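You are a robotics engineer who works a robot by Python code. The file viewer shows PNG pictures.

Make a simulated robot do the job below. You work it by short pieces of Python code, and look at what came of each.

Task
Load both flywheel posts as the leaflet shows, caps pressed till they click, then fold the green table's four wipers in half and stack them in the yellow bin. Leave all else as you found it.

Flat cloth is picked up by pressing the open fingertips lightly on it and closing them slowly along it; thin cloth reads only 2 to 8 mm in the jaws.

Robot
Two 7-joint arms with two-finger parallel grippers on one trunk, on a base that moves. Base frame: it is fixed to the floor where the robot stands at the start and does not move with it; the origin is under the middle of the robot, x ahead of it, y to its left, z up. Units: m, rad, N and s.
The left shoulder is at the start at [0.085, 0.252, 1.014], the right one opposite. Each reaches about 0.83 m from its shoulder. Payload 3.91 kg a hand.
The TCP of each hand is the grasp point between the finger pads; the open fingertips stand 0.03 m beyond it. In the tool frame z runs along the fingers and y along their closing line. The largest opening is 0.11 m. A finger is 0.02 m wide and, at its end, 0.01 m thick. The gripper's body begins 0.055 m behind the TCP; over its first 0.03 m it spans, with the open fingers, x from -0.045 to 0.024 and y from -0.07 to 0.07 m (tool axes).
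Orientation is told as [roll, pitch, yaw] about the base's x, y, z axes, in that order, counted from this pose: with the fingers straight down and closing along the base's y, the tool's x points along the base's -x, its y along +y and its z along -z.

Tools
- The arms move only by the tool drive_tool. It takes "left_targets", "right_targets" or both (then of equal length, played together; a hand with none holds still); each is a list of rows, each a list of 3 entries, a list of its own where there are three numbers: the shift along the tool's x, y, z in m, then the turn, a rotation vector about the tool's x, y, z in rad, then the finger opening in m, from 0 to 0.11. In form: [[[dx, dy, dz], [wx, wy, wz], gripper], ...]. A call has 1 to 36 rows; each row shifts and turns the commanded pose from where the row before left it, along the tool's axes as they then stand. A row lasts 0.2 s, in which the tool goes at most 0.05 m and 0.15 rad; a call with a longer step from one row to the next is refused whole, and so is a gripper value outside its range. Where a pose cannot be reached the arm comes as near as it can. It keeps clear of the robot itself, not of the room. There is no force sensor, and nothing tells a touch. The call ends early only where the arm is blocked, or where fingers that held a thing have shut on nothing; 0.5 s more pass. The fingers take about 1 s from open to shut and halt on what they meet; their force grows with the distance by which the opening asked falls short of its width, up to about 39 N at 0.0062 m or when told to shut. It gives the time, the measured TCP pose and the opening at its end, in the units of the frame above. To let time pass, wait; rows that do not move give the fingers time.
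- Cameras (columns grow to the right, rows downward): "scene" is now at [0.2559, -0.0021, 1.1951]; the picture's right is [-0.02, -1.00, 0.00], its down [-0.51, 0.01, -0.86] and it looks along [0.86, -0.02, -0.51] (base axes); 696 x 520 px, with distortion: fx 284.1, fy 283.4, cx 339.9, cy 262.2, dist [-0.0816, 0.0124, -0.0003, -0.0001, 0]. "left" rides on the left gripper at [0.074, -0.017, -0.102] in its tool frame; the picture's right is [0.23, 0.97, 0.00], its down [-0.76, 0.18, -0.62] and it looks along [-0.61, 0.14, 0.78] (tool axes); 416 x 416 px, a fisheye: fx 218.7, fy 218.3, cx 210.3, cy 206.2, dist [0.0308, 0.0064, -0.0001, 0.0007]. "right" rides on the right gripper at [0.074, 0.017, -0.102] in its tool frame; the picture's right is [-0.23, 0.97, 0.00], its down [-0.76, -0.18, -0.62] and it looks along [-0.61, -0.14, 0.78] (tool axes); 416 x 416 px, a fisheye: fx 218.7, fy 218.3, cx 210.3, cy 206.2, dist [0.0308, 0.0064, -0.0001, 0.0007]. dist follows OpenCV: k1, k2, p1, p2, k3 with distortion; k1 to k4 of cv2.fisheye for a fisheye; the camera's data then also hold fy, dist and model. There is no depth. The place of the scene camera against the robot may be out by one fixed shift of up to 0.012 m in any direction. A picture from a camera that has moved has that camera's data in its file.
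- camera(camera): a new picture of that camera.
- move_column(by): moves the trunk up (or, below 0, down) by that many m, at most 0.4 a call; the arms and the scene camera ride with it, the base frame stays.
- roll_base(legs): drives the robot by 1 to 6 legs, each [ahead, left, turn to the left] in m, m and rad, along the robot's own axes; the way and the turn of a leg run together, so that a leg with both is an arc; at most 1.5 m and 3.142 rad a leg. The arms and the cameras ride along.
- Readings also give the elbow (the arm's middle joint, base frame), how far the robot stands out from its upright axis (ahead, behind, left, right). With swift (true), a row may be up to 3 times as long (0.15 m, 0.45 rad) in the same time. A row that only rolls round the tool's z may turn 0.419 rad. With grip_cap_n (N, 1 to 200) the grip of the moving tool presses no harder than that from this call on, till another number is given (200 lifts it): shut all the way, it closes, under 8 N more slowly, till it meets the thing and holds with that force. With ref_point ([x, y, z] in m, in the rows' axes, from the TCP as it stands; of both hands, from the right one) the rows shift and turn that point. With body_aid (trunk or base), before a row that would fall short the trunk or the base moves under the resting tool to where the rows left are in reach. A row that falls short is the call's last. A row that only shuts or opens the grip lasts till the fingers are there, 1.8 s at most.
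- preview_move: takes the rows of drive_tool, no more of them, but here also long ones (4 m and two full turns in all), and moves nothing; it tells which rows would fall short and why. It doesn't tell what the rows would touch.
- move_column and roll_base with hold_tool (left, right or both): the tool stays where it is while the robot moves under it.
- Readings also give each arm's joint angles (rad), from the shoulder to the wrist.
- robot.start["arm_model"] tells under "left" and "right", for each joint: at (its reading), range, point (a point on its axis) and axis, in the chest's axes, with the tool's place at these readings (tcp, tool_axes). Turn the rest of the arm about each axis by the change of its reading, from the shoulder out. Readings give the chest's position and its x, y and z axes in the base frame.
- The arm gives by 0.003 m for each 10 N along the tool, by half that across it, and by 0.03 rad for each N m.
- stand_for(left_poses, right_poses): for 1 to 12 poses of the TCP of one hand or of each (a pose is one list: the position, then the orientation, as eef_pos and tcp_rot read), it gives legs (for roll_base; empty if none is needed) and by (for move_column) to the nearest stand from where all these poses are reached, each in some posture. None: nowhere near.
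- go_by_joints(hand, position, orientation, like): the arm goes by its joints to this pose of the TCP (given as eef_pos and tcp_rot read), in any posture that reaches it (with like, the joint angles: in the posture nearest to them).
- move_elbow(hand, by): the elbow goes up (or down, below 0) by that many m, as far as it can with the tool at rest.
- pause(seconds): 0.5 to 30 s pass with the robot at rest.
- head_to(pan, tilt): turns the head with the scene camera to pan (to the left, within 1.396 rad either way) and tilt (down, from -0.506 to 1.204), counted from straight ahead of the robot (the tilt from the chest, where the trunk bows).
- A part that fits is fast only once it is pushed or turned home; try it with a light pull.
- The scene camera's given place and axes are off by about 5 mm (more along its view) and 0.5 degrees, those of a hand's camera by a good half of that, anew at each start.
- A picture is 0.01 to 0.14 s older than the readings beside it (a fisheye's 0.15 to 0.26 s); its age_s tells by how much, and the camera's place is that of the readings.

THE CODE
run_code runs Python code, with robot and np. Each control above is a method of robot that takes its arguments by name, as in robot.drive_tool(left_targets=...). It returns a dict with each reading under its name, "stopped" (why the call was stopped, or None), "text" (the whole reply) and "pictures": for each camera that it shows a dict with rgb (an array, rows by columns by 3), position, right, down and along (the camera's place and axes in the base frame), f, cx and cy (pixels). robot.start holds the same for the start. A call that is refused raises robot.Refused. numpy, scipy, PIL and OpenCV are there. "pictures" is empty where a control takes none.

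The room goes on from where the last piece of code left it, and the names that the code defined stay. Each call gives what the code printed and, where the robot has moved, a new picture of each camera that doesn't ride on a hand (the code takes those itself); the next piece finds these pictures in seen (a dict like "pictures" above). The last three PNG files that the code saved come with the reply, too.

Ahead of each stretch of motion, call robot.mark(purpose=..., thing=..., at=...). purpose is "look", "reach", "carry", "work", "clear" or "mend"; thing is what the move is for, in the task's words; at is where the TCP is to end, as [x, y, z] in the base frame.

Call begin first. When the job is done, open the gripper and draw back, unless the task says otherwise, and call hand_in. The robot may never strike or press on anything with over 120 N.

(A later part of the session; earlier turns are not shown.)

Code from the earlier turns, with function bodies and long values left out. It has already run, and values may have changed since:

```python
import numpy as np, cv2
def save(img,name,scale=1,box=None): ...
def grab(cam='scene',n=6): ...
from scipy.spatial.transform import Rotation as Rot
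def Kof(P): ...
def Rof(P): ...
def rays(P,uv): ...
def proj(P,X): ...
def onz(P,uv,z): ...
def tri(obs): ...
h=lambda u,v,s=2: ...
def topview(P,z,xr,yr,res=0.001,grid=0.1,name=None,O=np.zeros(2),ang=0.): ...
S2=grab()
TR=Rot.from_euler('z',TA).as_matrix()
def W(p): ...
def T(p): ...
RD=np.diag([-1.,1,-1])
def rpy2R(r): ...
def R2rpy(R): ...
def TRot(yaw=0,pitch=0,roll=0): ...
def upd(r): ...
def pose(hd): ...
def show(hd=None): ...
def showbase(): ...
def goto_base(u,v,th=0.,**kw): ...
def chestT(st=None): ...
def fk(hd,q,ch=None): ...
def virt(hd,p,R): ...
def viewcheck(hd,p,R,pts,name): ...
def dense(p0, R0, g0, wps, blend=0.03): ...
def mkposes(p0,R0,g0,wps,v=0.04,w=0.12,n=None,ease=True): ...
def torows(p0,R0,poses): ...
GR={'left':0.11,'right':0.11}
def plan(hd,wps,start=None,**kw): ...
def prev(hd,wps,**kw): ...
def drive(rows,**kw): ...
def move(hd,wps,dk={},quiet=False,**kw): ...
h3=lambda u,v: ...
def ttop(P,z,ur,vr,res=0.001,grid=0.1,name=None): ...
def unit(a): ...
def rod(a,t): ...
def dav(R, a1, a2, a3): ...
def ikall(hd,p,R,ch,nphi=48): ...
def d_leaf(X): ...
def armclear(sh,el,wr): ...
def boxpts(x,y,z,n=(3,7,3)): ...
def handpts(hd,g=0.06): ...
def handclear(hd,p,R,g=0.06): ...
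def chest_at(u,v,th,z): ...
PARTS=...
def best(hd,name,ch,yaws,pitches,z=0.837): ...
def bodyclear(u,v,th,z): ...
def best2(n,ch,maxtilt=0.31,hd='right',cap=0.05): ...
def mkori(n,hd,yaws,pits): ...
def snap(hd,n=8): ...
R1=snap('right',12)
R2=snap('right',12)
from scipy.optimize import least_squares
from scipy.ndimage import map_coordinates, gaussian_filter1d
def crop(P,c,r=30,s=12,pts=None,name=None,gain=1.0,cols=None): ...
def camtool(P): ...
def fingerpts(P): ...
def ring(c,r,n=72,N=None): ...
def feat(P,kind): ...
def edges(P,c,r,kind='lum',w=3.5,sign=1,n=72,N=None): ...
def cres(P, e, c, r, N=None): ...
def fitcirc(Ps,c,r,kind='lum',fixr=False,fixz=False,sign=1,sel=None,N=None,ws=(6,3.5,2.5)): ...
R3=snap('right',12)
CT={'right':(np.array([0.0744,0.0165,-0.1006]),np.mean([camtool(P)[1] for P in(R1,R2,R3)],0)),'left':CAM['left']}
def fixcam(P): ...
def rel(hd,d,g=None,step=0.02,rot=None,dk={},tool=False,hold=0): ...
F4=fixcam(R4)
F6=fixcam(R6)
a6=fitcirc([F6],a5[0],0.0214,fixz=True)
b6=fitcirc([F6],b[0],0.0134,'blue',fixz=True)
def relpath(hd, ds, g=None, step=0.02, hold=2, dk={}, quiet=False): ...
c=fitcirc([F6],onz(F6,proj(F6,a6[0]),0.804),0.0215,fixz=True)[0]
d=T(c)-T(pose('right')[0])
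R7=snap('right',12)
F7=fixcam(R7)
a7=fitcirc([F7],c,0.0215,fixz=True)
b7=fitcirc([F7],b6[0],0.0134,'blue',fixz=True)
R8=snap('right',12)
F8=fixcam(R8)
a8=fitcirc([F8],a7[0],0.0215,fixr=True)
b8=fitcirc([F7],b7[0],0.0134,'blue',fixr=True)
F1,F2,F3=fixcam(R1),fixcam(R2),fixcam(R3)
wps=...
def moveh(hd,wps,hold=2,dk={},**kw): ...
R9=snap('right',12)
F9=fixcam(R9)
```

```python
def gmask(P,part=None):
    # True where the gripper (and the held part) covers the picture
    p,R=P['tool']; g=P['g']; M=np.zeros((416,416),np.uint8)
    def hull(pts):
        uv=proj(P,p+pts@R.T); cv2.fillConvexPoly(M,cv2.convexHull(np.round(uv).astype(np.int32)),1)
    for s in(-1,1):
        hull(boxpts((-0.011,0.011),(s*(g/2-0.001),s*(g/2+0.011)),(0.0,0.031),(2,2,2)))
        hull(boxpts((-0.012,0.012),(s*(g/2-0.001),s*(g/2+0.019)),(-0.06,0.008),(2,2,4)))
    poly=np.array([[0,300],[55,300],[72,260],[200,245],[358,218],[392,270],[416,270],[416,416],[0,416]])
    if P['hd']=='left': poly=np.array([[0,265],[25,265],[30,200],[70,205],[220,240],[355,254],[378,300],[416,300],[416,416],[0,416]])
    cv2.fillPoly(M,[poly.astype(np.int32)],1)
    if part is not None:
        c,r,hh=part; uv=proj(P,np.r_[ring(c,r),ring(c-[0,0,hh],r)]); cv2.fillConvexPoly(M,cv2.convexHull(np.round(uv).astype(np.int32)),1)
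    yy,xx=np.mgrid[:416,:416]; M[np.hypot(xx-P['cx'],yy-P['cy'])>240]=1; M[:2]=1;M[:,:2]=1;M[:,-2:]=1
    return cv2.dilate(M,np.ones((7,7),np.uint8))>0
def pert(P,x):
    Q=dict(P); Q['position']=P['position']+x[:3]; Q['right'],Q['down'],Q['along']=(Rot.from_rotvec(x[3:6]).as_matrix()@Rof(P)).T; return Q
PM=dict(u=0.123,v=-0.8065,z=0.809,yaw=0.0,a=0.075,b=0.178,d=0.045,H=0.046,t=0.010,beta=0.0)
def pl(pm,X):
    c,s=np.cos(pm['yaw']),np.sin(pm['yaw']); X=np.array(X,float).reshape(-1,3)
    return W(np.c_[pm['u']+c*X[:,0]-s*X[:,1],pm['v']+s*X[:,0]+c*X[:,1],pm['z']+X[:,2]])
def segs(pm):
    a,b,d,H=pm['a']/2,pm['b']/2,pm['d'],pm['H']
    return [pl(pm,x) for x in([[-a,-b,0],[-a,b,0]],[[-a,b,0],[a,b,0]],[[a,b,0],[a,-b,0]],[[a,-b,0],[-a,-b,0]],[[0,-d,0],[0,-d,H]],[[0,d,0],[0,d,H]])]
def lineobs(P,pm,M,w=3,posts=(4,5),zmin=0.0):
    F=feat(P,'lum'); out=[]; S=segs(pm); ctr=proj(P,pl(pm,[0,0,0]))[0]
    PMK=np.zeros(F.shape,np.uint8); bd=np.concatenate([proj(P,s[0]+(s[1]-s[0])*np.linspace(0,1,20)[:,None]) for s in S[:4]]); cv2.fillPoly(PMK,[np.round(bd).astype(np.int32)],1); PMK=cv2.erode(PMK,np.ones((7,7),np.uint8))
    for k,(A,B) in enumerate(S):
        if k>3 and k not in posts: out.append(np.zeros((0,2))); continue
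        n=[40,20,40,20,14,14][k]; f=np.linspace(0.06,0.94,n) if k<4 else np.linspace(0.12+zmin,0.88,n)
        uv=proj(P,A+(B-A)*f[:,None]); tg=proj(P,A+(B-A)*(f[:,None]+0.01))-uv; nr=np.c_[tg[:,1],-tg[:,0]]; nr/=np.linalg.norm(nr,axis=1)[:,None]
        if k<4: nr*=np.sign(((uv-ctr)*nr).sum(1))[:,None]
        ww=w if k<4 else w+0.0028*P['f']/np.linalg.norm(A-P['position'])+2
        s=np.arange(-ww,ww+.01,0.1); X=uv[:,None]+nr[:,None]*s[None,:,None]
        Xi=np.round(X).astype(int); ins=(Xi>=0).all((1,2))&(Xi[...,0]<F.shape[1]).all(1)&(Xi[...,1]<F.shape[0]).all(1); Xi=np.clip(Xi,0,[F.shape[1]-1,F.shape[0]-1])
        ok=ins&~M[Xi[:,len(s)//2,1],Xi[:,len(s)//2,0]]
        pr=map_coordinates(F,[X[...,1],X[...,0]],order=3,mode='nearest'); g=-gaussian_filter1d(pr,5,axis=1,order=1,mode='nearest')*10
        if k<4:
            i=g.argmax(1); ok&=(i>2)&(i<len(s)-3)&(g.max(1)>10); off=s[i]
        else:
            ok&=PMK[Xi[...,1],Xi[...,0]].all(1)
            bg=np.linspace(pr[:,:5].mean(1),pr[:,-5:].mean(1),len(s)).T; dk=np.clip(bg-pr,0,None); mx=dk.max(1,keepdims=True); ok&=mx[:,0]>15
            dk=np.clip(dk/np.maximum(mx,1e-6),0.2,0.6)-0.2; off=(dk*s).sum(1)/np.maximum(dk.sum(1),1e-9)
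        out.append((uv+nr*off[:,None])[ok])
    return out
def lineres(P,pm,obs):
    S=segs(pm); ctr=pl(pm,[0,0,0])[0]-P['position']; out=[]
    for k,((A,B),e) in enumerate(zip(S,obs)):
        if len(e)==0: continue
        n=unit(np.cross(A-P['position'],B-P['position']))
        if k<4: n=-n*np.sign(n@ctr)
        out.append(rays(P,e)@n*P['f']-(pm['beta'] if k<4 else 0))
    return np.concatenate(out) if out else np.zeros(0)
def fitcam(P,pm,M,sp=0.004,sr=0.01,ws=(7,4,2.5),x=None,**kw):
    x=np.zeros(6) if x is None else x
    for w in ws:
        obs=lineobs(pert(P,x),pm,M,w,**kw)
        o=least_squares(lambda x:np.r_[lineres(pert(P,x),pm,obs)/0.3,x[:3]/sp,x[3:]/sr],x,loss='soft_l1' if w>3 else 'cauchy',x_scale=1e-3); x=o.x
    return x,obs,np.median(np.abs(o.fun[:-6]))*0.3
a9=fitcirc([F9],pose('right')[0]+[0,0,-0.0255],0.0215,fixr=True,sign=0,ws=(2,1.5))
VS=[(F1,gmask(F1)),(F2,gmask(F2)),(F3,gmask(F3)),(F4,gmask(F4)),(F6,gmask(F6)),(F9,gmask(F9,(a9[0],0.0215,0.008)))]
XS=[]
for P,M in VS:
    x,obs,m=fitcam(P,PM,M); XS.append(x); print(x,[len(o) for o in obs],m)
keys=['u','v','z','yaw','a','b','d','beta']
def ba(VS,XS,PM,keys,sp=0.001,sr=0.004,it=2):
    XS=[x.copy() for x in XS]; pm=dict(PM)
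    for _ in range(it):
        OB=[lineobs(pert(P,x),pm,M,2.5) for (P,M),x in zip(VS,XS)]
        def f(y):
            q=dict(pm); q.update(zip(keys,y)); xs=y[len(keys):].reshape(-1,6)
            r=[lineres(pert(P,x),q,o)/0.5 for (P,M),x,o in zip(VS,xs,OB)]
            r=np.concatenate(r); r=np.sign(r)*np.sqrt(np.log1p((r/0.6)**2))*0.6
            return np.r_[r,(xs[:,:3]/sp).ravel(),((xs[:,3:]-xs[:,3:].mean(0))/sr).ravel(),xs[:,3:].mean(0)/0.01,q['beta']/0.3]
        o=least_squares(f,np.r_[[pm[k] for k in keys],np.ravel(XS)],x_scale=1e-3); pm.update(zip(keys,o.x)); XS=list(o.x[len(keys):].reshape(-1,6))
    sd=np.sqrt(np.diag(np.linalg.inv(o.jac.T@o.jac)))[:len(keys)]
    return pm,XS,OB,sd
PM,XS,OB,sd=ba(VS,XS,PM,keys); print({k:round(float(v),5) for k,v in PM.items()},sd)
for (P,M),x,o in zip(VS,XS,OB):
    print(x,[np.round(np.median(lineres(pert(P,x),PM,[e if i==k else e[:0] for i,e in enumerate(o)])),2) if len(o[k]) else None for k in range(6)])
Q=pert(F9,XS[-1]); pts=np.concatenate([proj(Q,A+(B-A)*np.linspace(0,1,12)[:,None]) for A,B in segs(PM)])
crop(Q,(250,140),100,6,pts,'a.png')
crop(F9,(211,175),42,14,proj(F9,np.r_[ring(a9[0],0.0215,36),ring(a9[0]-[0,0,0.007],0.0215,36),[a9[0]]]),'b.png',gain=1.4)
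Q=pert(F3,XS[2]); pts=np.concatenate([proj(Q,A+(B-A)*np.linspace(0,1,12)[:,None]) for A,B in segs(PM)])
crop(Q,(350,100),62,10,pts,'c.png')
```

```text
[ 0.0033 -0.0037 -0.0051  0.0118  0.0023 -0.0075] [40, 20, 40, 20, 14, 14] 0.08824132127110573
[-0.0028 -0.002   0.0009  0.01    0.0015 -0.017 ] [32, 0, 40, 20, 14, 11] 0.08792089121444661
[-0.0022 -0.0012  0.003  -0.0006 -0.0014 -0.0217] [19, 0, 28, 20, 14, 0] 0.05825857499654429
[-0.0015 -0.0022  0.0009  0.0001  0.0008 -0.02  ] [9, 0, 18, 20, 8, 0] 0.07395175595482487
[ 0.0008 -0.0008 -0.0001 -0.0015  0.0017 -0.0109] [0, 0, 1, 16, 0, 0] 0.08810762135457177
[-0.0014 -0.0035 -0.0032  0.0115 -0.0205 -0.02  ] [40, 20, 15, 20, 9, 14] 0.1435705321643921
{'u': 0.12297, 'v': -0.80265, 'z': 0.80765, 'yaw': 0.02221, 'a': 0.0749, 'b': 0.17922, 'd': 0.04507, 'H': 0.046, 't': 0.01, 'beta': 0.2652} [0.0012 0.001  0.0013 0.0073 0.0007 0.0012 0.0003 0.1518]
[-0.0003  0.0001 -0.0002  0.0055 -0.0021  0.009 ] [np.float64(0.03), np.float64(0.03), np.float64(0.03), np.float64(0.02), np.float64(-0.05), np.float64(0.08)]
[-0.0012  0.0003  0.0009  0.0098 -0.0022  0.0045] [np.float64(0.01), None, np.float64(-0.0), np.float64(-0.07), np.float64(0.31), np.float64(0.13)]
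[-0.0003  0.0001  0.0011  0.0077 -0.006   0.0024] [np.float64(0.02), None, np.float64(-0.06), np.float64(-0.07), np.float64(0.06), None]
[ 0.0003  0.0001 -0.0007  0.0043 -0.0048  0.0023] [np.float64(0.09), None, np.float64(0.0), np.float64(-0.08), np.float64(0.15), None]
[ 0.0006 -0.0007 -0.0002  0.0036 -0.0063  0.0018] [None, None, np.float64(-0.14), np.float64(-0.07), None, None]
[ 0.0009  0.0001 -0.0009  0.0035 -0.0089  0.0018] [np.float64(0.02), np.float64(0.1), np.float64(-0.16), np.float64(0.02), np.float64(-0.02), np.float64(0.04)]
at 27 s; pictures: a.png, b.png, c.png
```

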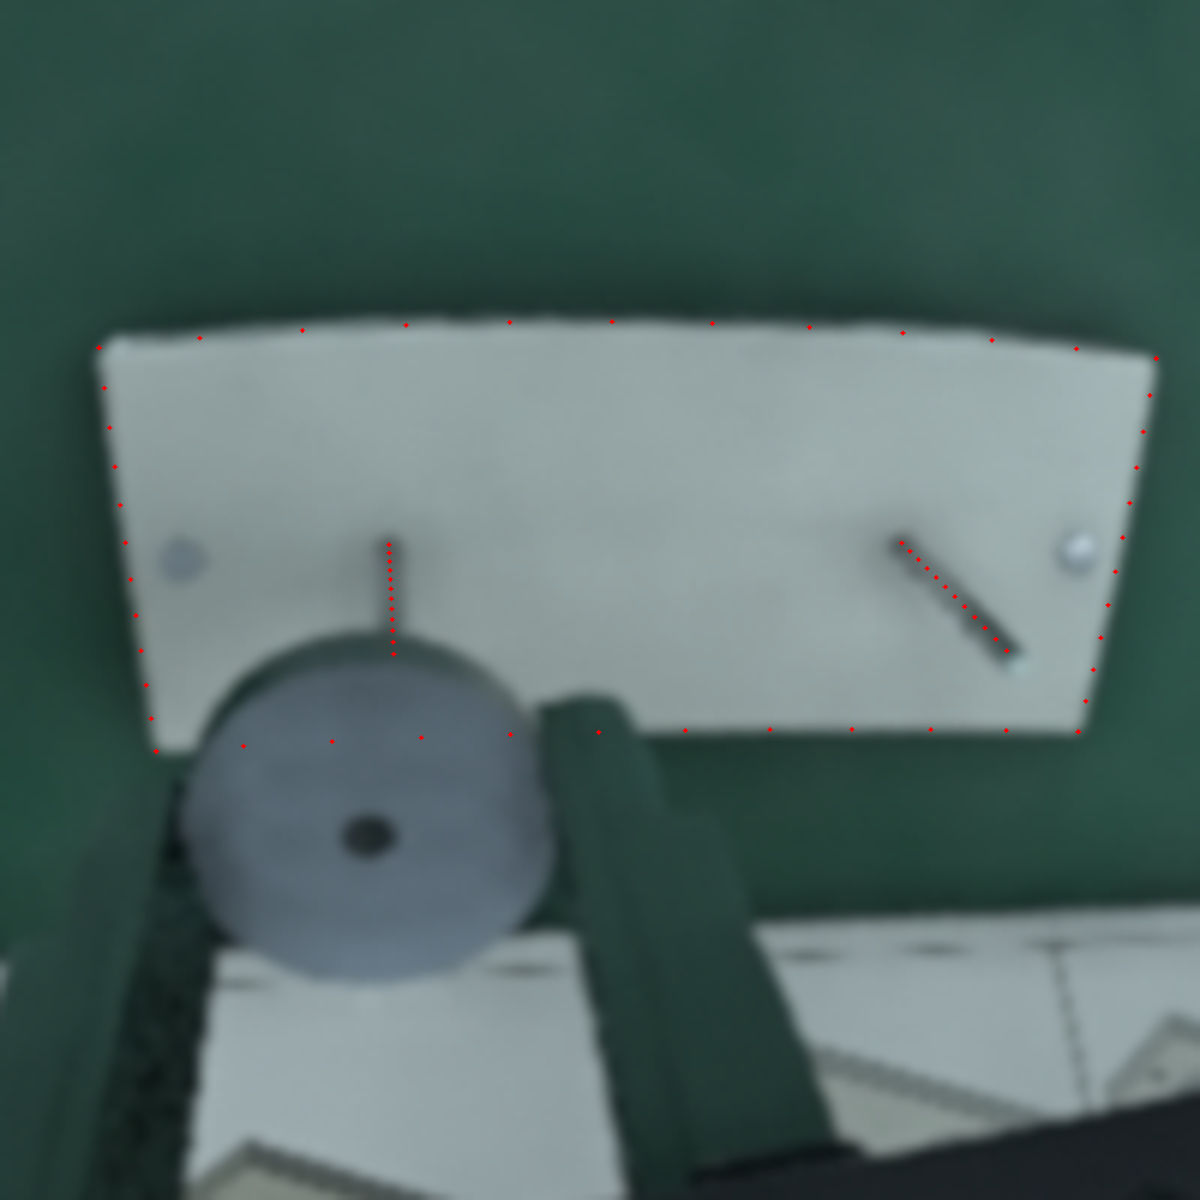

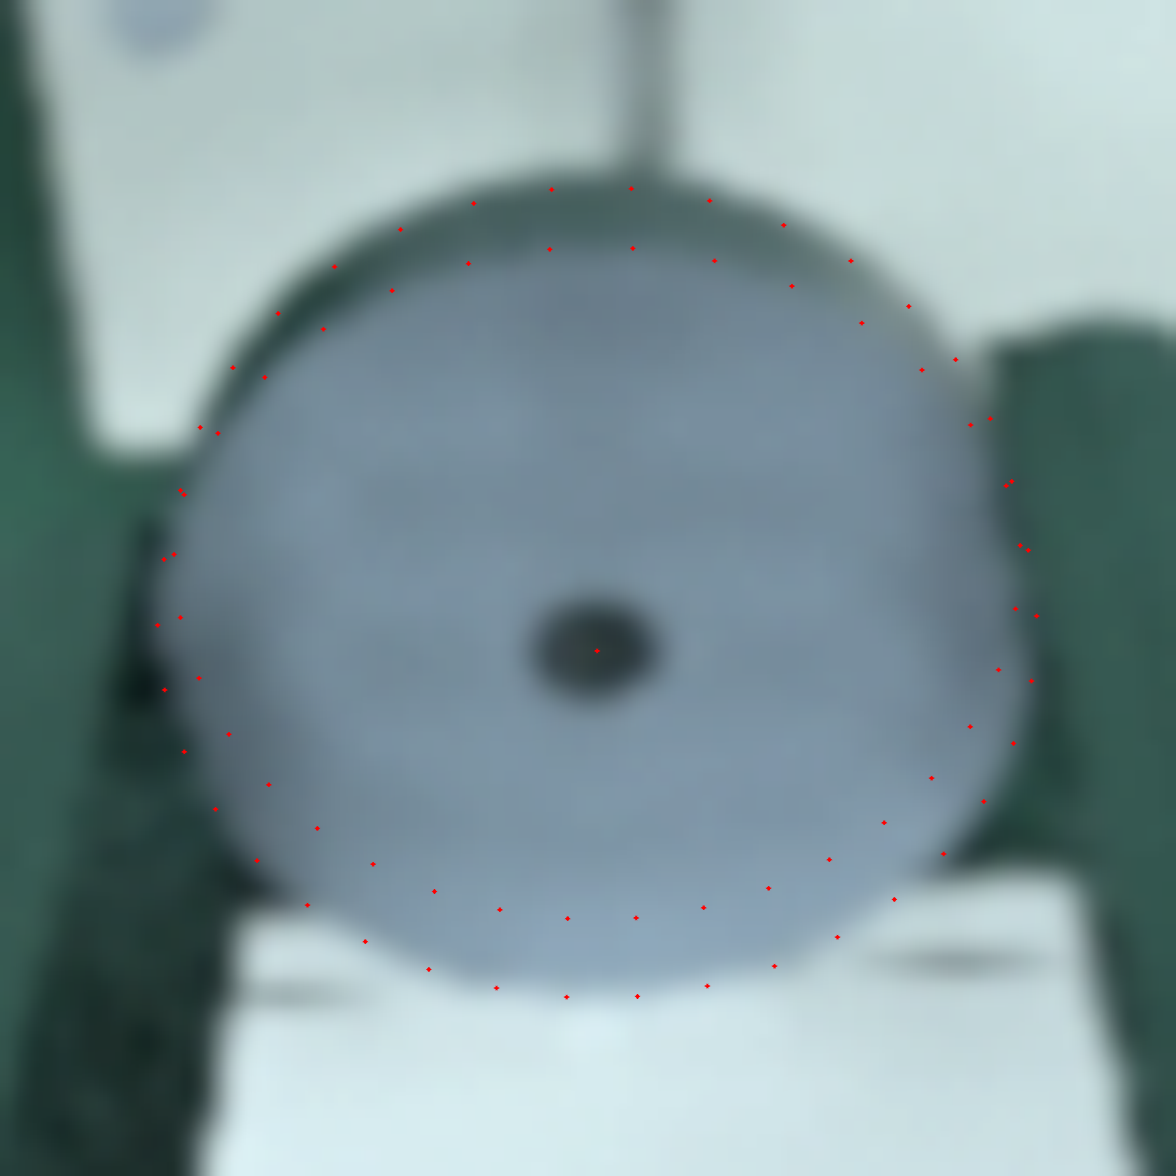

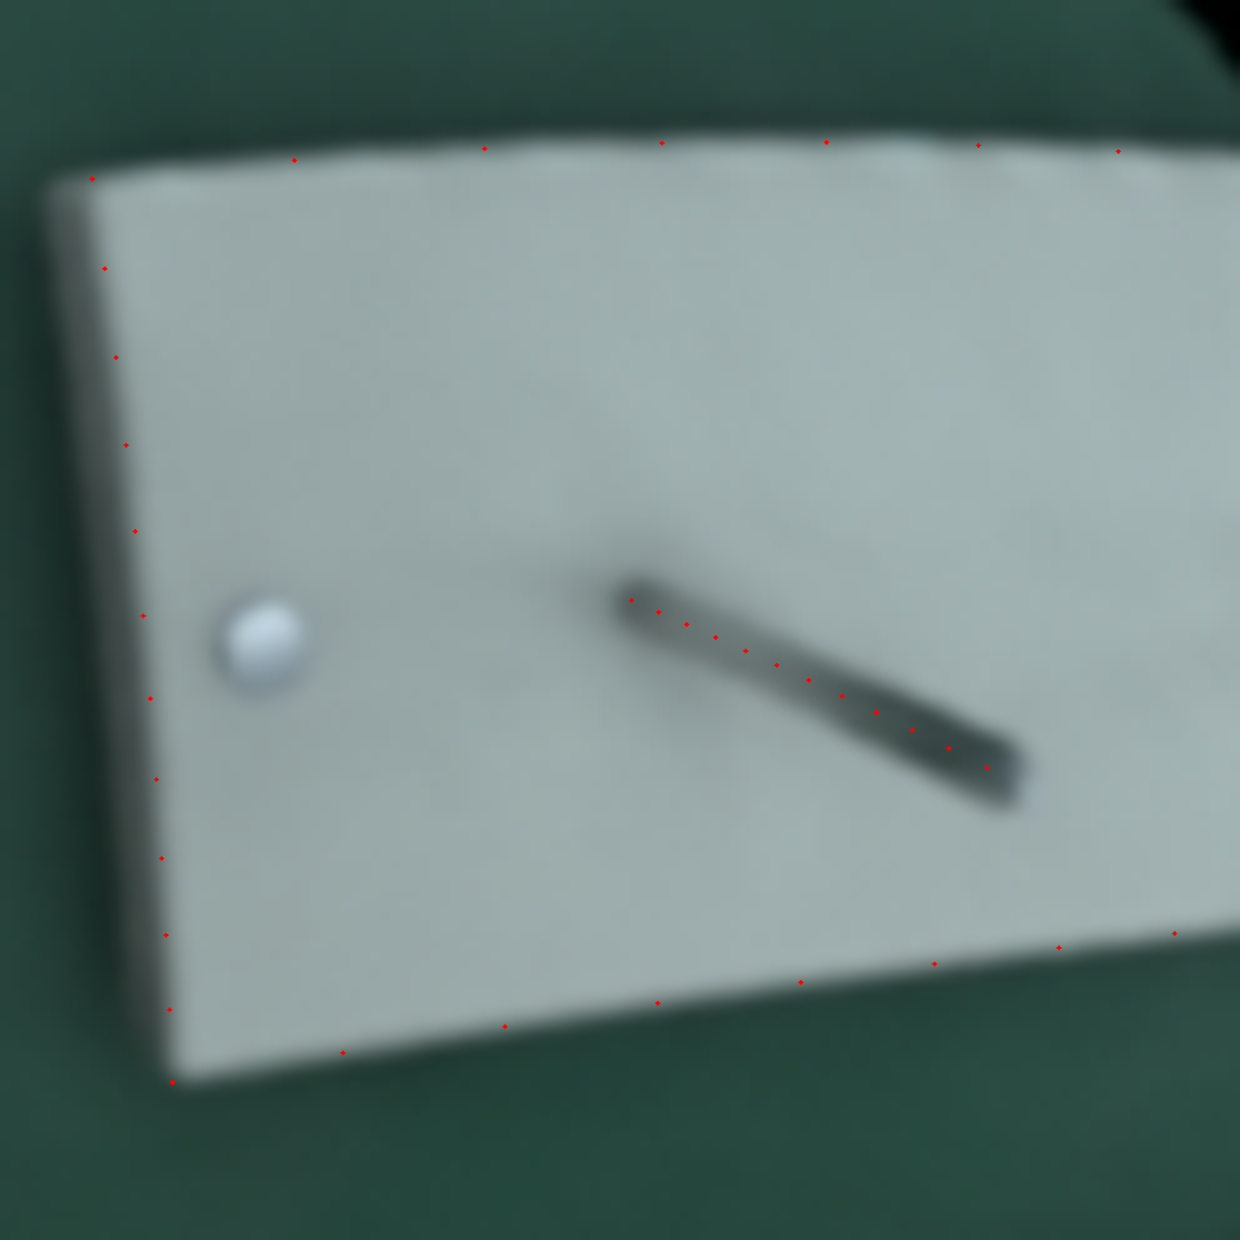

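```python
def profile(P,A,B,s=np.arange(-8,12,0.5),f=np.linspace(0.2,0.8,25)):
    uv=proj(P,A+(B-A)*f[:,None]); tg=proj(P,A+(B-A)*(f[:,None]+0.01))-uv; nr=np.c_[tg[:,1],-tg[:,0]]; nr/=np.linalg.norm(nr,axis=1)[:,None]
    X=uv[:,None]+nr[:,None]*s[None,:,None]; return s,map_coordinates(feat(P,'lum'),[X[...,1],X[...,0]],order=3).mean(0)
PM.update(a=0.075,b=0.18,d=0.045,H=0.05)
PM,XS,OB,sd=ba(VS,XS,PM,['u','v','z','yaw','beta']); print({k:round(float(v),5) for k,v in PM.items()},sd)
QS=[pert(P,x) for (P,M),x in zip(VS,XS)]
np.set_printoptions(precision=1)
s,pr=profile(QS[5],*segs(PM)[0],s=np.arange(-5,5.1,0.5)); print(pr)
s,pr=profile(QS[3],*segs(PM)[3],s=np.arange(-14,14.1,0.5)); print(pr)
np.set_printoptions(precision=4)
for Q in QS[1:4]:
    A,B=segs(PM)[3]; m=(A+B)/2; tg=unit(proj(Q,B)[0]-proj(Q,A)[0]); d=proj(Q,m-[0,0,0.01])[0]-proj(Q,m)[0]; k=abs(tg[0]*d[1]-tg[1]*d[0])
    s,pr=profile(Q,A,B,s=np.arange(-14,14.1,0.1),f=np.linspace(0.3,0.7,15)); g=np.abs(np.gradient(gaussian_filter1d(pr,3)))
    pk=[i for i in range(1,len(g)-1) if g[i]>g[i-1] and g[i]>=g[i+1] and g[i]>0.4]; print('px per 10mm',k,'edges',s[pk])
# post diameter
s,pr=profile(QS[2],*segs(PM)[4],s=np.arange(-8,8.1,0.1),f=np.linspace(0.75,0.9,6)); half=(pr.min()+pr[[0,-1]].mean())/2; A,B=segs(PM)[4]
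print('post w',(pr<half).sum()*0.1*np.linalg.norm(A+(B-A)*0.82-QS[2]['position'])/218.5/ (0.93/np.sin(0.93))**0.5)
for z in(0.802,0.805,0.808):
    print(z,[ (np.round(T(a[0]),4)[:2],round(a[1],5)) for a in [fitcirc([Q],W([0.155,-0.971,z]),0.021,fixz=True) for Q in QS[:3]]])
for z in(0.802,0.805,0.808):
    print(z,[ (np.round(T(a[0]),4)[:2],round(a[1],5)) for a in [fitcirc([Q],W([0.087,-0.983,z]),0.013,'blue',fixz=True) for Q in [QS[i] for i in(1,2,3,5)]]])
Q=QS[2]; crop(Q,proj(Q,segs(PM)[4][1])[0],14,30,proj(Q,pl(PM,[[0,-0.045,z] for z in(0.044,0.046,0.048,0.05,0.052,0.054)])),'a.png',gain=1.3)
Q=QS[5]; crop(Q,proj(Q,segs(PM)[5][1])[0],14,30,proj(Q,pl(PM,[[0,0.045,z] for z in(0.044,0.046,0.048,0.05,0.052,0.054)])),'b.png',gain=1.3)
crop(S2,(89,365),16,26,None,'c.png',gain=1.3)
```

```text
{'u': 0.12294, 'v': -0.80255, 'z': 0.80721, 'yaw': 0.02415, 'a': 0.075, 'b': 0.18, 'd': 0.045, 'H': 0.05, 't': 0.01, 'beta': 0.22526} [0.0012 0.0008 0.0007 0.0071 0.067 ]
[160.  159.9 160.  160.5 161.1 161.3 159.7 154.8 145.3 131.6 114.8  97.2  80.4  66.2  55.7  49.2  46.2  45.6  46.1  46.8  47.6]
[159.9 159.5 159.  158.3 157.6 156.8 155.9 155.1 154.7 154.8 155.5 156.6 157.6 158.2 158.6 158.9 159.1 159.4 159.5 159.5 159.3 158.5 156.8 153.7 148.8 142.1
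 133.5 123.2 111.6  99.4  87.8  77.9  70.6  66.   63.2  61.3  59.9  58.5  56.7  54.4  51.4  47.6  43.3  39.2  36.1  34.5  34.1  34.6  35.4  36.5  37.6  38.8
  40.   41.2  42.2  43.1  43.8]
px per 10mm 2.6306690735526943 edges [0.2]
px per 10mm 4.182636203815674 edges [0.2 4.5]
px per 10mm 6.781150303429754 edges [0.2 6.9]
post w 0.004658133035206786
0.802 [(array([ 0.1574, -0.9702]), np.float64(0.02152)), (array([ 0.1577, -0.9696]), np.float64(0.02161)), (array([ 0.1577, -0.9697]), np.float64(0.02157))]
0.805 [(array([ 0.1563, -0.9694]), np.float64(0.02138)), (array([ 0.1566, -0.9694]), np.float64(0.02131)), (array([ 0.1563, -0.9694]), np.float64(0.02119))]
0.808 [(array([ 0.1552, -0.9685]), np.float64(0.02125)), (array([ 0.1554, -0.9692]), np.float64(0.02103)), (array([ 0.1549, -0.9692]), np.float64(0.02082))]
0.802 [(array([ 0.0892, -0.9834]), np.float64(0.01346)), (array([ 0.0891, -0.9835]), np.float64(0.01341)), (array([ 0.0891, -0.984 ]), np.float64(0.0135)), (array([ 0.0899, -0.985 ]), np.float64(0.01353))]
0.805 [(array([ 0.089, -0.983]), np.float64(0.01327)), (array([ 0.0889, -0.983 ]), np.float64(0.01317)), (array([ 0.0889, -0.9833]), np.float64(0.01319)), (array([ 0.0893, -0.9832]), np.float64(0.01335))]
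0.808 [(array([ 0.0888, -0.9826]), np.float64(0.01309)), (array([ 0.0888, -0.9825]), np.float64(0.01294)), (array([ 0.0888, -0.9825]), np.float64(0.01286)), (array([ 0.0888, -0.9813]), np.float64(0.01317))]
at 27 s; pictures: a.png, b.png, c.png
```

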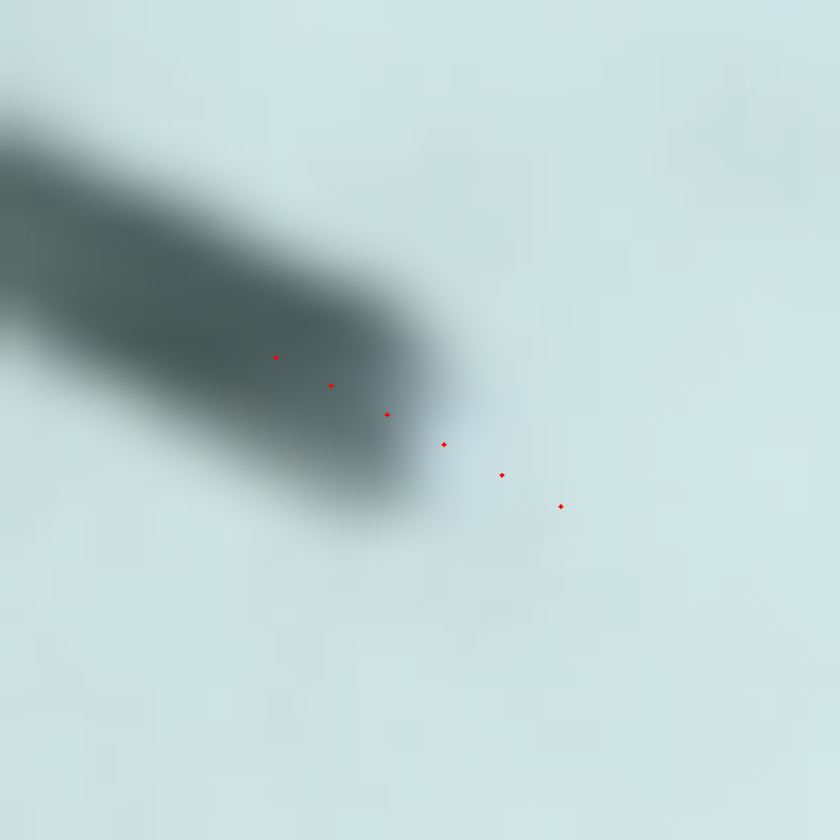

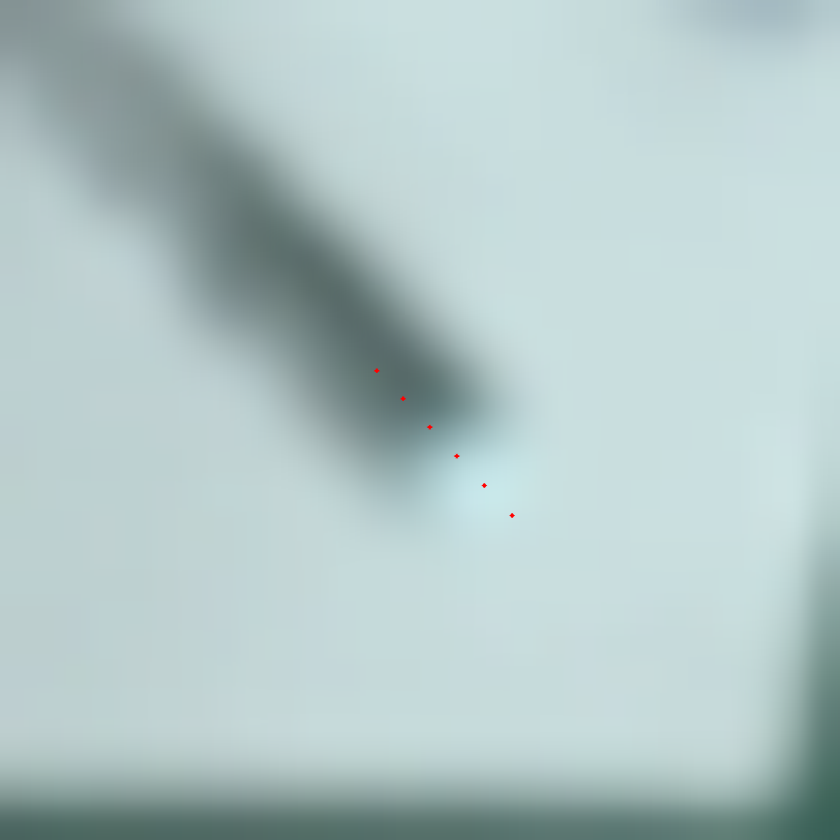

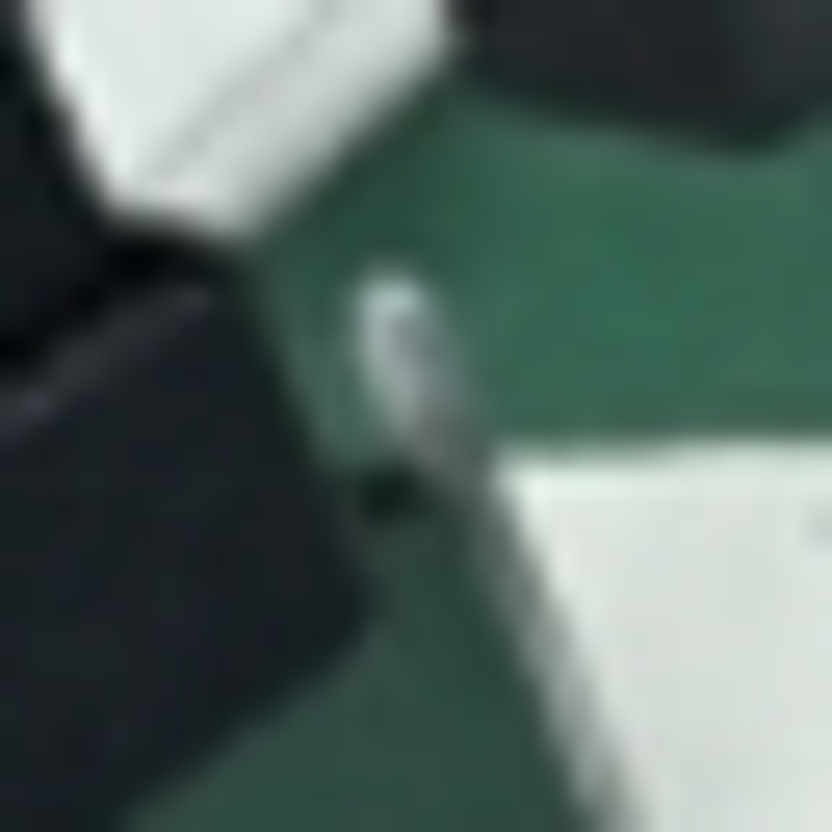

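```python
PM['H']=0.052; PM['beta']=0.22
CT['right']=(np.array([0.0750,0.0166,-0.1019]),CT['right'][1])
HELD={}
def sethold(P,c,r,hh):
    HELD[P['hd']]=dict(hc=Rof(P).T@(c-P['position']),up=Rof(P).T@np.array([0,0,1.]),r=r,hh=hh)
    p,R=P['tool']; print('held top centre in tool',R.T@(c-p),'px',proj(P,c))
def holecent(P,uv,r=7,kind='lum'):
    F=feat(P,kind); uv=np.array(uv,float)
    for i in range(3):
        yy,xx=np.mgrid[int(uv[1])-12:int(uv[1])+13,int(uv[0])-12:int(uv[0])+13]; d=np.hypot(xx-uv[0],yy-uv[1]); V=F[yy,xx]
        rg=(d>r)&(d<r+2.5); co=np.linalg.lstsq(np.c_[np.ones(rg.sum()),xx[rg],yy[rg]],V[rg],rcond=None)[0]; bg=co[0]+co[1]*xx+co[2]*yy
        dk=(bg-V)/bg*(d<=r); dk=np.clip(dk/dk.max(),0.25,0.6)-0.25; uv=np.array([(dk*xx).sum(),(dk*yy).sum()])/dk.sum()
    return uv
F8=fixcam(R8); a8=fitcirc([F8],a8[0],0.02113,fixr=True); sethold(F8,a8[0],0.021,0.008)
print(holecent(F8,proj(F8,a8[0])[0]),holecent(F9,proj(F8,a8[0])[0]))
XLAST={}
def align(P,post,name=None,zmin=0.0,posts=(4,5),x0=None):
    F=fixcam(P); H=HELD[P['hd']]; c=F['position']+Rof(F)@H['hc']
    M=gmask(F,(c,H['r'],H['hh']))
    x,obs,m=fitcam(F,PM,M,x=x0,zmin=zmin,posts=posts); Q=pert(F,x); XLAST[P['hd']]=x
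    c=Q['position']+Rof(Q)@H['hc']; up=Rof(Q)@H['up']; bot=c-up*H['hh']
    tip=pl(PM,[0,PM['d']*(1 if post=='L' else -1),PM['H']])[0]; off=(tip-bot)@TR
    print('x',x,'n',[len(o) for o in obs],'res %.3f'%m,'| tip-bottom mm',np.round(off*1000,2),'up',np.round(up@TR,3))
    if name:
        pts=np.concatenate([proj(Q,A+(B-A)*np.linspace(0,1,12)[:,None]) for A,B in segs(PM)]+[proj(Q,ring(c,H['r'],24)),proj(Q,c)])
        crop(Q,(208,140),130,4,pts,name,gain=1.2)
    return off,Q
off,Q=align(R9,'R')
relpath('right',[[off[0],off[1],(off[2]+0.004)*0.6,0.02],[0,0,(off[2]+0.004)*0.4,0.015]])
R10=snap('right',12); off,Q=align(R10,'R','a.png'); print(holecent(R10,proj(F8,a8[0])[0]))
```

```text
held top centre in tool [ 0.0012 -0.0001  0.0221] px [[211.1288 179.0835]]
[210.9615 178.9623] [211.0455 178.9425]
x [ 0.002   0.0015 -0.0012 -0.0023 -0.0055  0.0025] n [40, 20, 16, 20, 9, 14] res 0.087 | tip-bottom mm [ -2.54   3.19 -31.36] up [-0.006  0.01   1.   ]
right T [ 0.1214 -0.8485  0.8937] rpy [-0.004 -0.007  0.198] open 0.0398 elbow [-0.0013 -1.0687  1.262 ] q [-0.461, 2.381, 0.625, 2.206, 1.686, -0.941, 0.993]
x [ 0.003   0.0012  0.0003 -0.004  -0.0078  0.0035] n [40, 20, 14, 17, 0, 14] res 0.099 | tip-bottom mm [-0.57  1.55 -5.19] up [-0.015  0.012  1.   ]
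[210.9751 179.032 ]
at 28 s; pictures: scene, a.png
```

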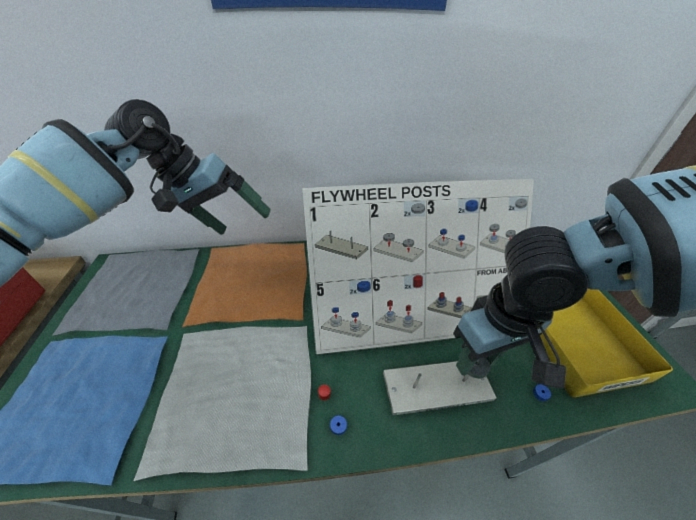

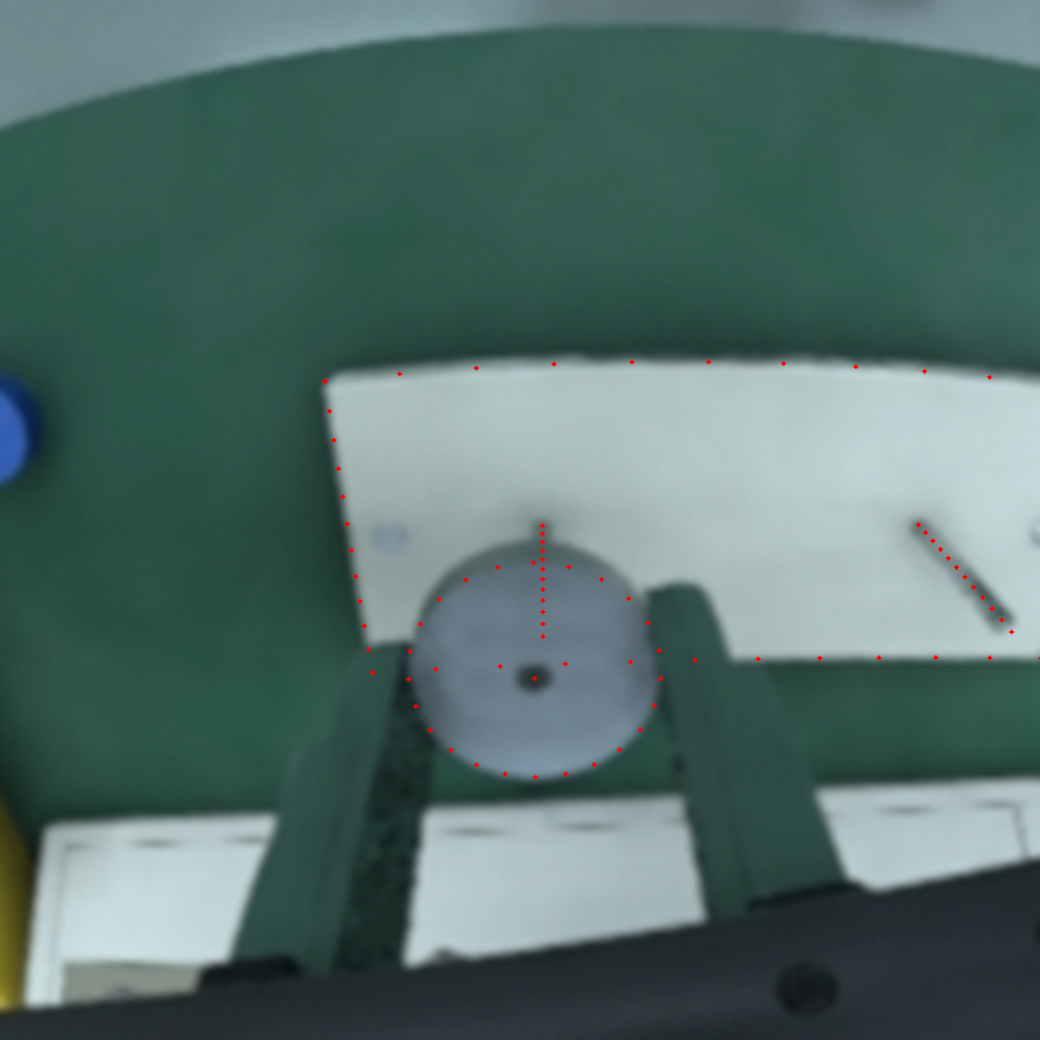

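```python
relpath('right',[[off[0],off[1],-0.004]])
R11=snap('right',12); off,Q=align(R11,'R'); print(holecent(R11,proj(F8,a8[0])[0]))
```

```text
right T [ 0.122  -0.8461  0.8907] rpy [-0.003 -0.005  0.2  ] open 0.0398 elbow [ 0.0012 -1.0704  1.255 ] q [-0.49, 2.372, 0.653, 2.203, 1.667, -0.96, 1.005]
x [ 0.0016  0.0002 -0.0013 -0.0035 -0.0097  0.0016] n [40, 20, 13, 16, 0, 14] res 0.121 | tip-bottom mm [ 0.31 -0.16 -0.77] up [-0.015  0.012  1.   ]
[211.0447 179.0479]
at 28 s; pictures: scene
```

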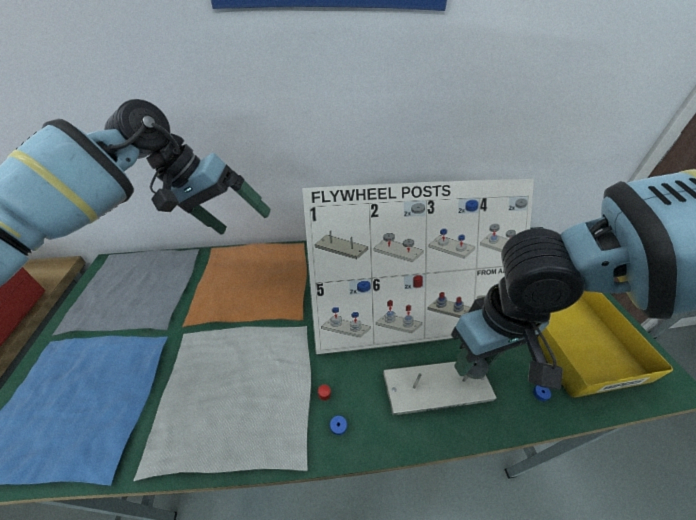

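```python
relpath('right',[[0.0002,0,-0.010,0.005]],hold=1)
R12=snap('right',12); off,Q=align(R12,'R'); print(holecent(R12,proj(F8,a8[0])[0])); crop(R12,(211,170),50,10,None,'a.png',gain=1.3);
```

```text
right T [ 0.122  -0.8466  0.88  ] rpy [-0.003 -0.005  0.2  ] open 0.0398 elbow [ 0.0056 -1.0698  1.2502] q [-0.513, 2.379, 0.642, 2.197, 1.639, -0.939, 1.019]
x [ 0.0015 -0.0004  0.0007 -0.0005 -0.0138  0.0049] n [40, 20, 13, 15, 0, 14] res 0.163 | tip-bottom mm [0.02 0.43 7.53] up [-0.019  0.01   1.   ]
[210.9592 179.1419]
at 29 s; pictures: scene, a.png
```

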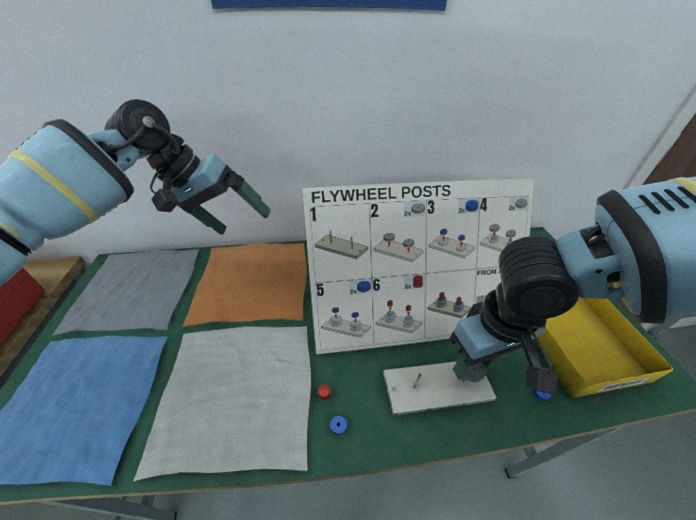

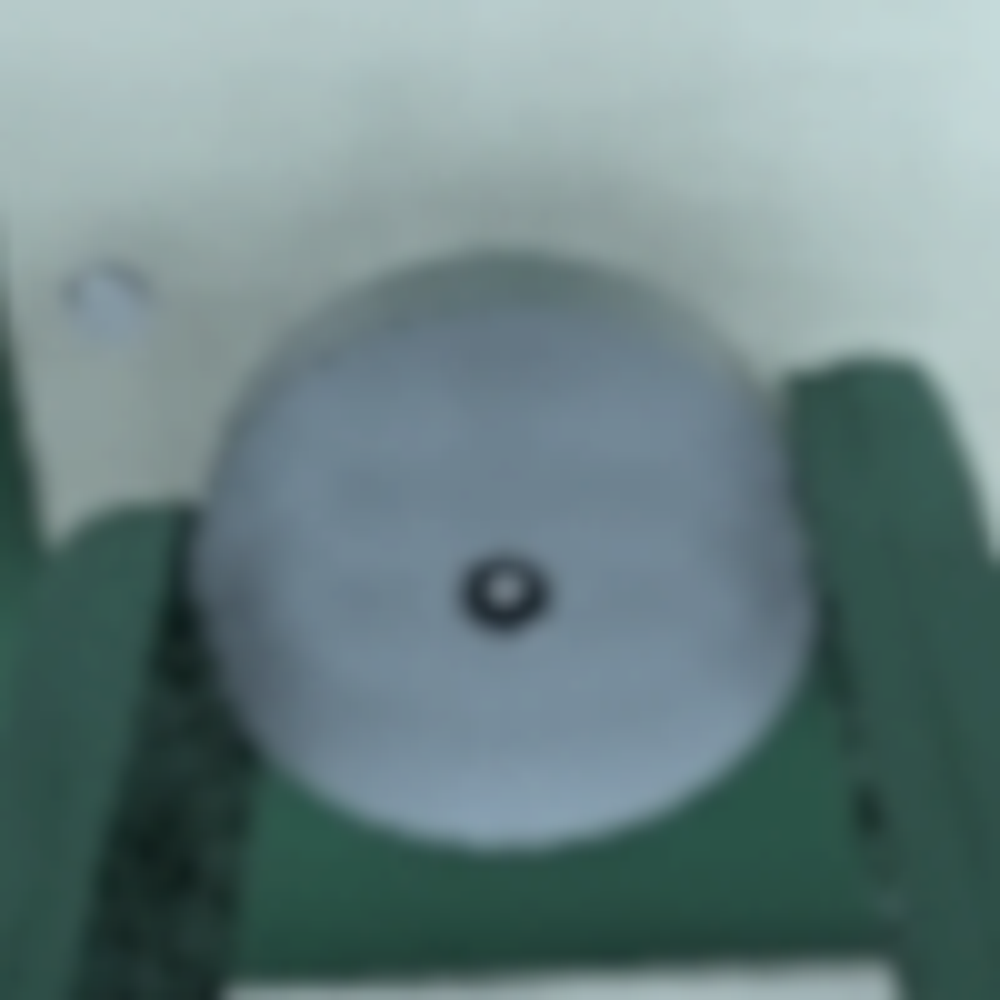

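```python
relpath('right',[[0,0.0008,-0.028,0.014],[0,0,-0.0125,0.0065]],hold=1)
R13=snap('right',6); off,Q=align(R13,'R')
robot.mark(purpose='clear',thing='flywheel disc on the right post',at=W([0.03,-1.0,1.07]).tolist())
drive({'right':[[[0,0,0],[0,0,0],0.058]]})
relpath('right',[[0,0,0.075,0.03]],hold=0)
R14=snap('right',6); save(R14['rgb'],'r.png',2)
# branches for the reach behind the leaflet
def options(hd,n,ch,yw,pt_,z=0.799,g=0.06,top=8,minc=0.0):
    R=TR@Rot.from_euler('z',yw).as_matrix()@Rot.from_euler('y',pt_).as_matrix()@RD
    p=W([*PARTS[n],z+0.01*abs(np.sin(pt_))])-R[:,2]*0.03
    s=ikall(hd,p,R,ch,48)
    print(n,yw,pt_,'hand',np.round(handclear(hd,p,R,g),3))
    if s is None: print('  none'); return
    a=np.array(armclear(s['sh'],s['el'],s['wr'])); c=a.min(0)
    for i in np.argsort(-c)[:top]:
        if c[i]>minc: print('  ',np.round(a[:,i],3),np.round(T(s['el'][i]),2),np.round(s['q'][i],2),round(s['jm'][i],2))
ch=chest_at(-0.23,-1.12,0.9,1.03)
options('right','d1',ch,1.3,-0.3); options('right','d1',ch,0,0); options('right','d2',ch,0,-0.15); options('right','d3',ch,0.3,0)
```

```text
right T [ 0.1219 -0.8456  0.8402] rpy [-0.002 -0.006  0.191] open 0.0398 elbow [ 0.0192 -1.0704  1.2162] q [-0.658, 2.374, 0.679, 2.162, 1.517, -0.923, 1.08]
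x [ 0.0017 -0.0005 -0.0001 -0.0034 -0.0138  0.0023] n [40, 20, 22, 13, 0, 11] res 0.141 | tip-bottom mm [-0.05  0.14 48.17] up [-0.019  0.012  1.   ]
right T [ 0.1215 -0.8438  0.9153] rpy [-0.007 -0.004  0.193] open 0.0577 elbow [-0.0088 -1.0802  1.2549] q [-0.471, 2.33, 0.73, 2.213, 1.71, -1.052, 0.993]
d1 1.3 -0.3 hand [0.081 0.025]
   [0.013 0.069 0.02 ] [ 0.34 -1.19  0.94] [ 1.78  0.88 -0.96  1.44  1.26 -1.52  0.04] 0.49
   [0.01  0.069 0.043] [ 0.35 -1.19  0.97] [ 1.89  0.92 -1.16  1.44  1.36 -1.43  0.06] 0.57
   [0.006 0.069 0.067] [ 0.35 -1.2   0.99] [-1.11  2.2   1.78  1.44  1.45 -1.35  0.08] 0.04
   [0.006 0.069 0.067] [ 0.35 -1.2   0.99] [ 2.03  0.95 -1.36  1.44  1.45 -1.35  0.08] 0.66
   [0.001 0.069 0.074] [ 0.35 -1.2   1.02] [ 2.17  0.95 -1.58  1.44  1.54 -1.26  0.09] 0.75
   [0.001 0.069 0.074] [ 0.35 -1.2   1.02] [-0.97  2.19  1.56  1.44  1.54 -1.26  0.09] 0.18
d1 0 0 hand [0.057 0.052]
   [0.013 0.052 0.019] [ 0.33 -1.11  0.94] [ 1.84  0.64 -0.89  1.12 -2.04  1.86 -1.92] 0.15
   [0.013 0.052 0.019] [ 0.33 -1.11  0.94] [ 1.84  0.64 -0.89  1.12  1.11 -1.86  1.22] 0.15
   [0.011 0.052 0.036] [ 0.34 -1.12  0.96] [ 1.91  0.68 -1.04  1.12  1.22 -1.79  1.25] 0.21
   [0.011 0.052 0.036] [ 0.34 -1.12  0.96] [ 1.91  0.68 -1.04  1.12 -1.92  1.79 -1.89] 0.21
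   [0.008 0.052 0.054] [ 0.34 -1.12  0.98] [ 1.99  0.71 -1.21  1.12 -1.81  1.72 -1.87] 0.28
   [0.008 0.052 0.054] [ 0.34 -1.12  0.98] [ 1.99  0.71 -1.21  1.12  1.34 -1.72  1.27] 0.28
   [0.005 0.052 0.072] [ 0.34 -1.13  1.  ] [ 2.07  0.73 -1.37  1.12 -1.7   1.65 -1.86] 0.35
   [0.005 0.052 0.072] [ 0.34 -1.13  1.  ] [-1.07  2.41  1.77  1.12 -1.7   1.65 -1.86] 0.09
d2 0 -0.15 hand [0.079 0.025]
   [0.025 0.045 0.041] [ 0.35 -1.21  0.97] [ 1.85  0.97 -1.07  1.42 -1.93  1.72 -1.89] 0.29
   [0.025 0.045 0.041] [ 0.35 -1.21  0.97] [ 1.85  0.97 -1.07  1.42  1.21 -1.72  1.25] 0.29
   [0.022 0.045 0.064] [ 0.35 -1.22  0.99] [ 1.99  1.   -1.29  1.42 -1.83  1.63 -1.86] 0.37
   [0.022 0.045 0.064] [ 0.35 -1.22  0.99] [-1.15  2.14  1.85  1.42 -1.83  1.63 -1.86] 0.0
   [0.022 0.045 0.064] [ 0.35 -1.22  0.99] [ 1.99  1.   -1.29  1.42  1.31 -1.63  1.28] 0.37
   [0.022 0.045 0.064] [ 0.35 -1.22  0.99] [-1.15  2.14  1.85  1.42  1.31 -1.63  1.28] 0.0
   [0.027 0.045 0.018] [ 0.35 -1.21  0.94] [ 1.74  0.93 -0.88  1.42 -2.04  1.8  -1.92] 0.21
   [0.027 0.045 0.018] [ 0.35 -1.21  0.94] [ 1.74  0.93 -0.88  1.42  1.11 -1.8   1.22] 0.21
d3 0.3 0 hand [0.099 0.031]
   [0.098 0.05  0.074] [ 0.31 -1.37  1.06] [ 0.07  1.71  0.43  1.77 -1.47  1.44 -2.29] 0.57
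   [0.098 0.05  0.074] [ 0.31 -1.37  1.03] [-0.59  1.64  1.18  1.77 -1.55  1.54 -2.28] 0.46
   [0.069 0.05  0.074] [ 0.28 -1.23  1.23] [ 0.12  2.48 -0.36  1.77 -0.56  0.72 -2.77] 0.09
   [0.076 0.05  0.074] [ 0.28 -1.26  1.22] [ 0.17  2.38 -0.3   1.77 -0.73  0.79 -2.65] 0.18
   [0.083 0.05  0.074] [ 0.29 -1.28  1.2 ] [ 0.2   2.29 -0.24  1.77 -0.87  0.86 -2.55] 0.28
   [0.09  0.05  0.074] [ 0.29 -1.3   1.19] [ 0.23  2.19 -0.17  1.77 -1.    0.95 -2.47] 0.37
   [0.095 0.05  0.074] [ 0.3  -1.32  1.16] [ 0.26  2.1  -0.11  1.77 -1.11  1.04 -2.41] 0.47
   [0.098 0.05  0.074] [ 0.3  -1.34  1.14] [ 0.27  2.   -0.03  1.77 -1.21  1.13 -2.36] 0.56
at 32 s; pictures: scene, r.png
```

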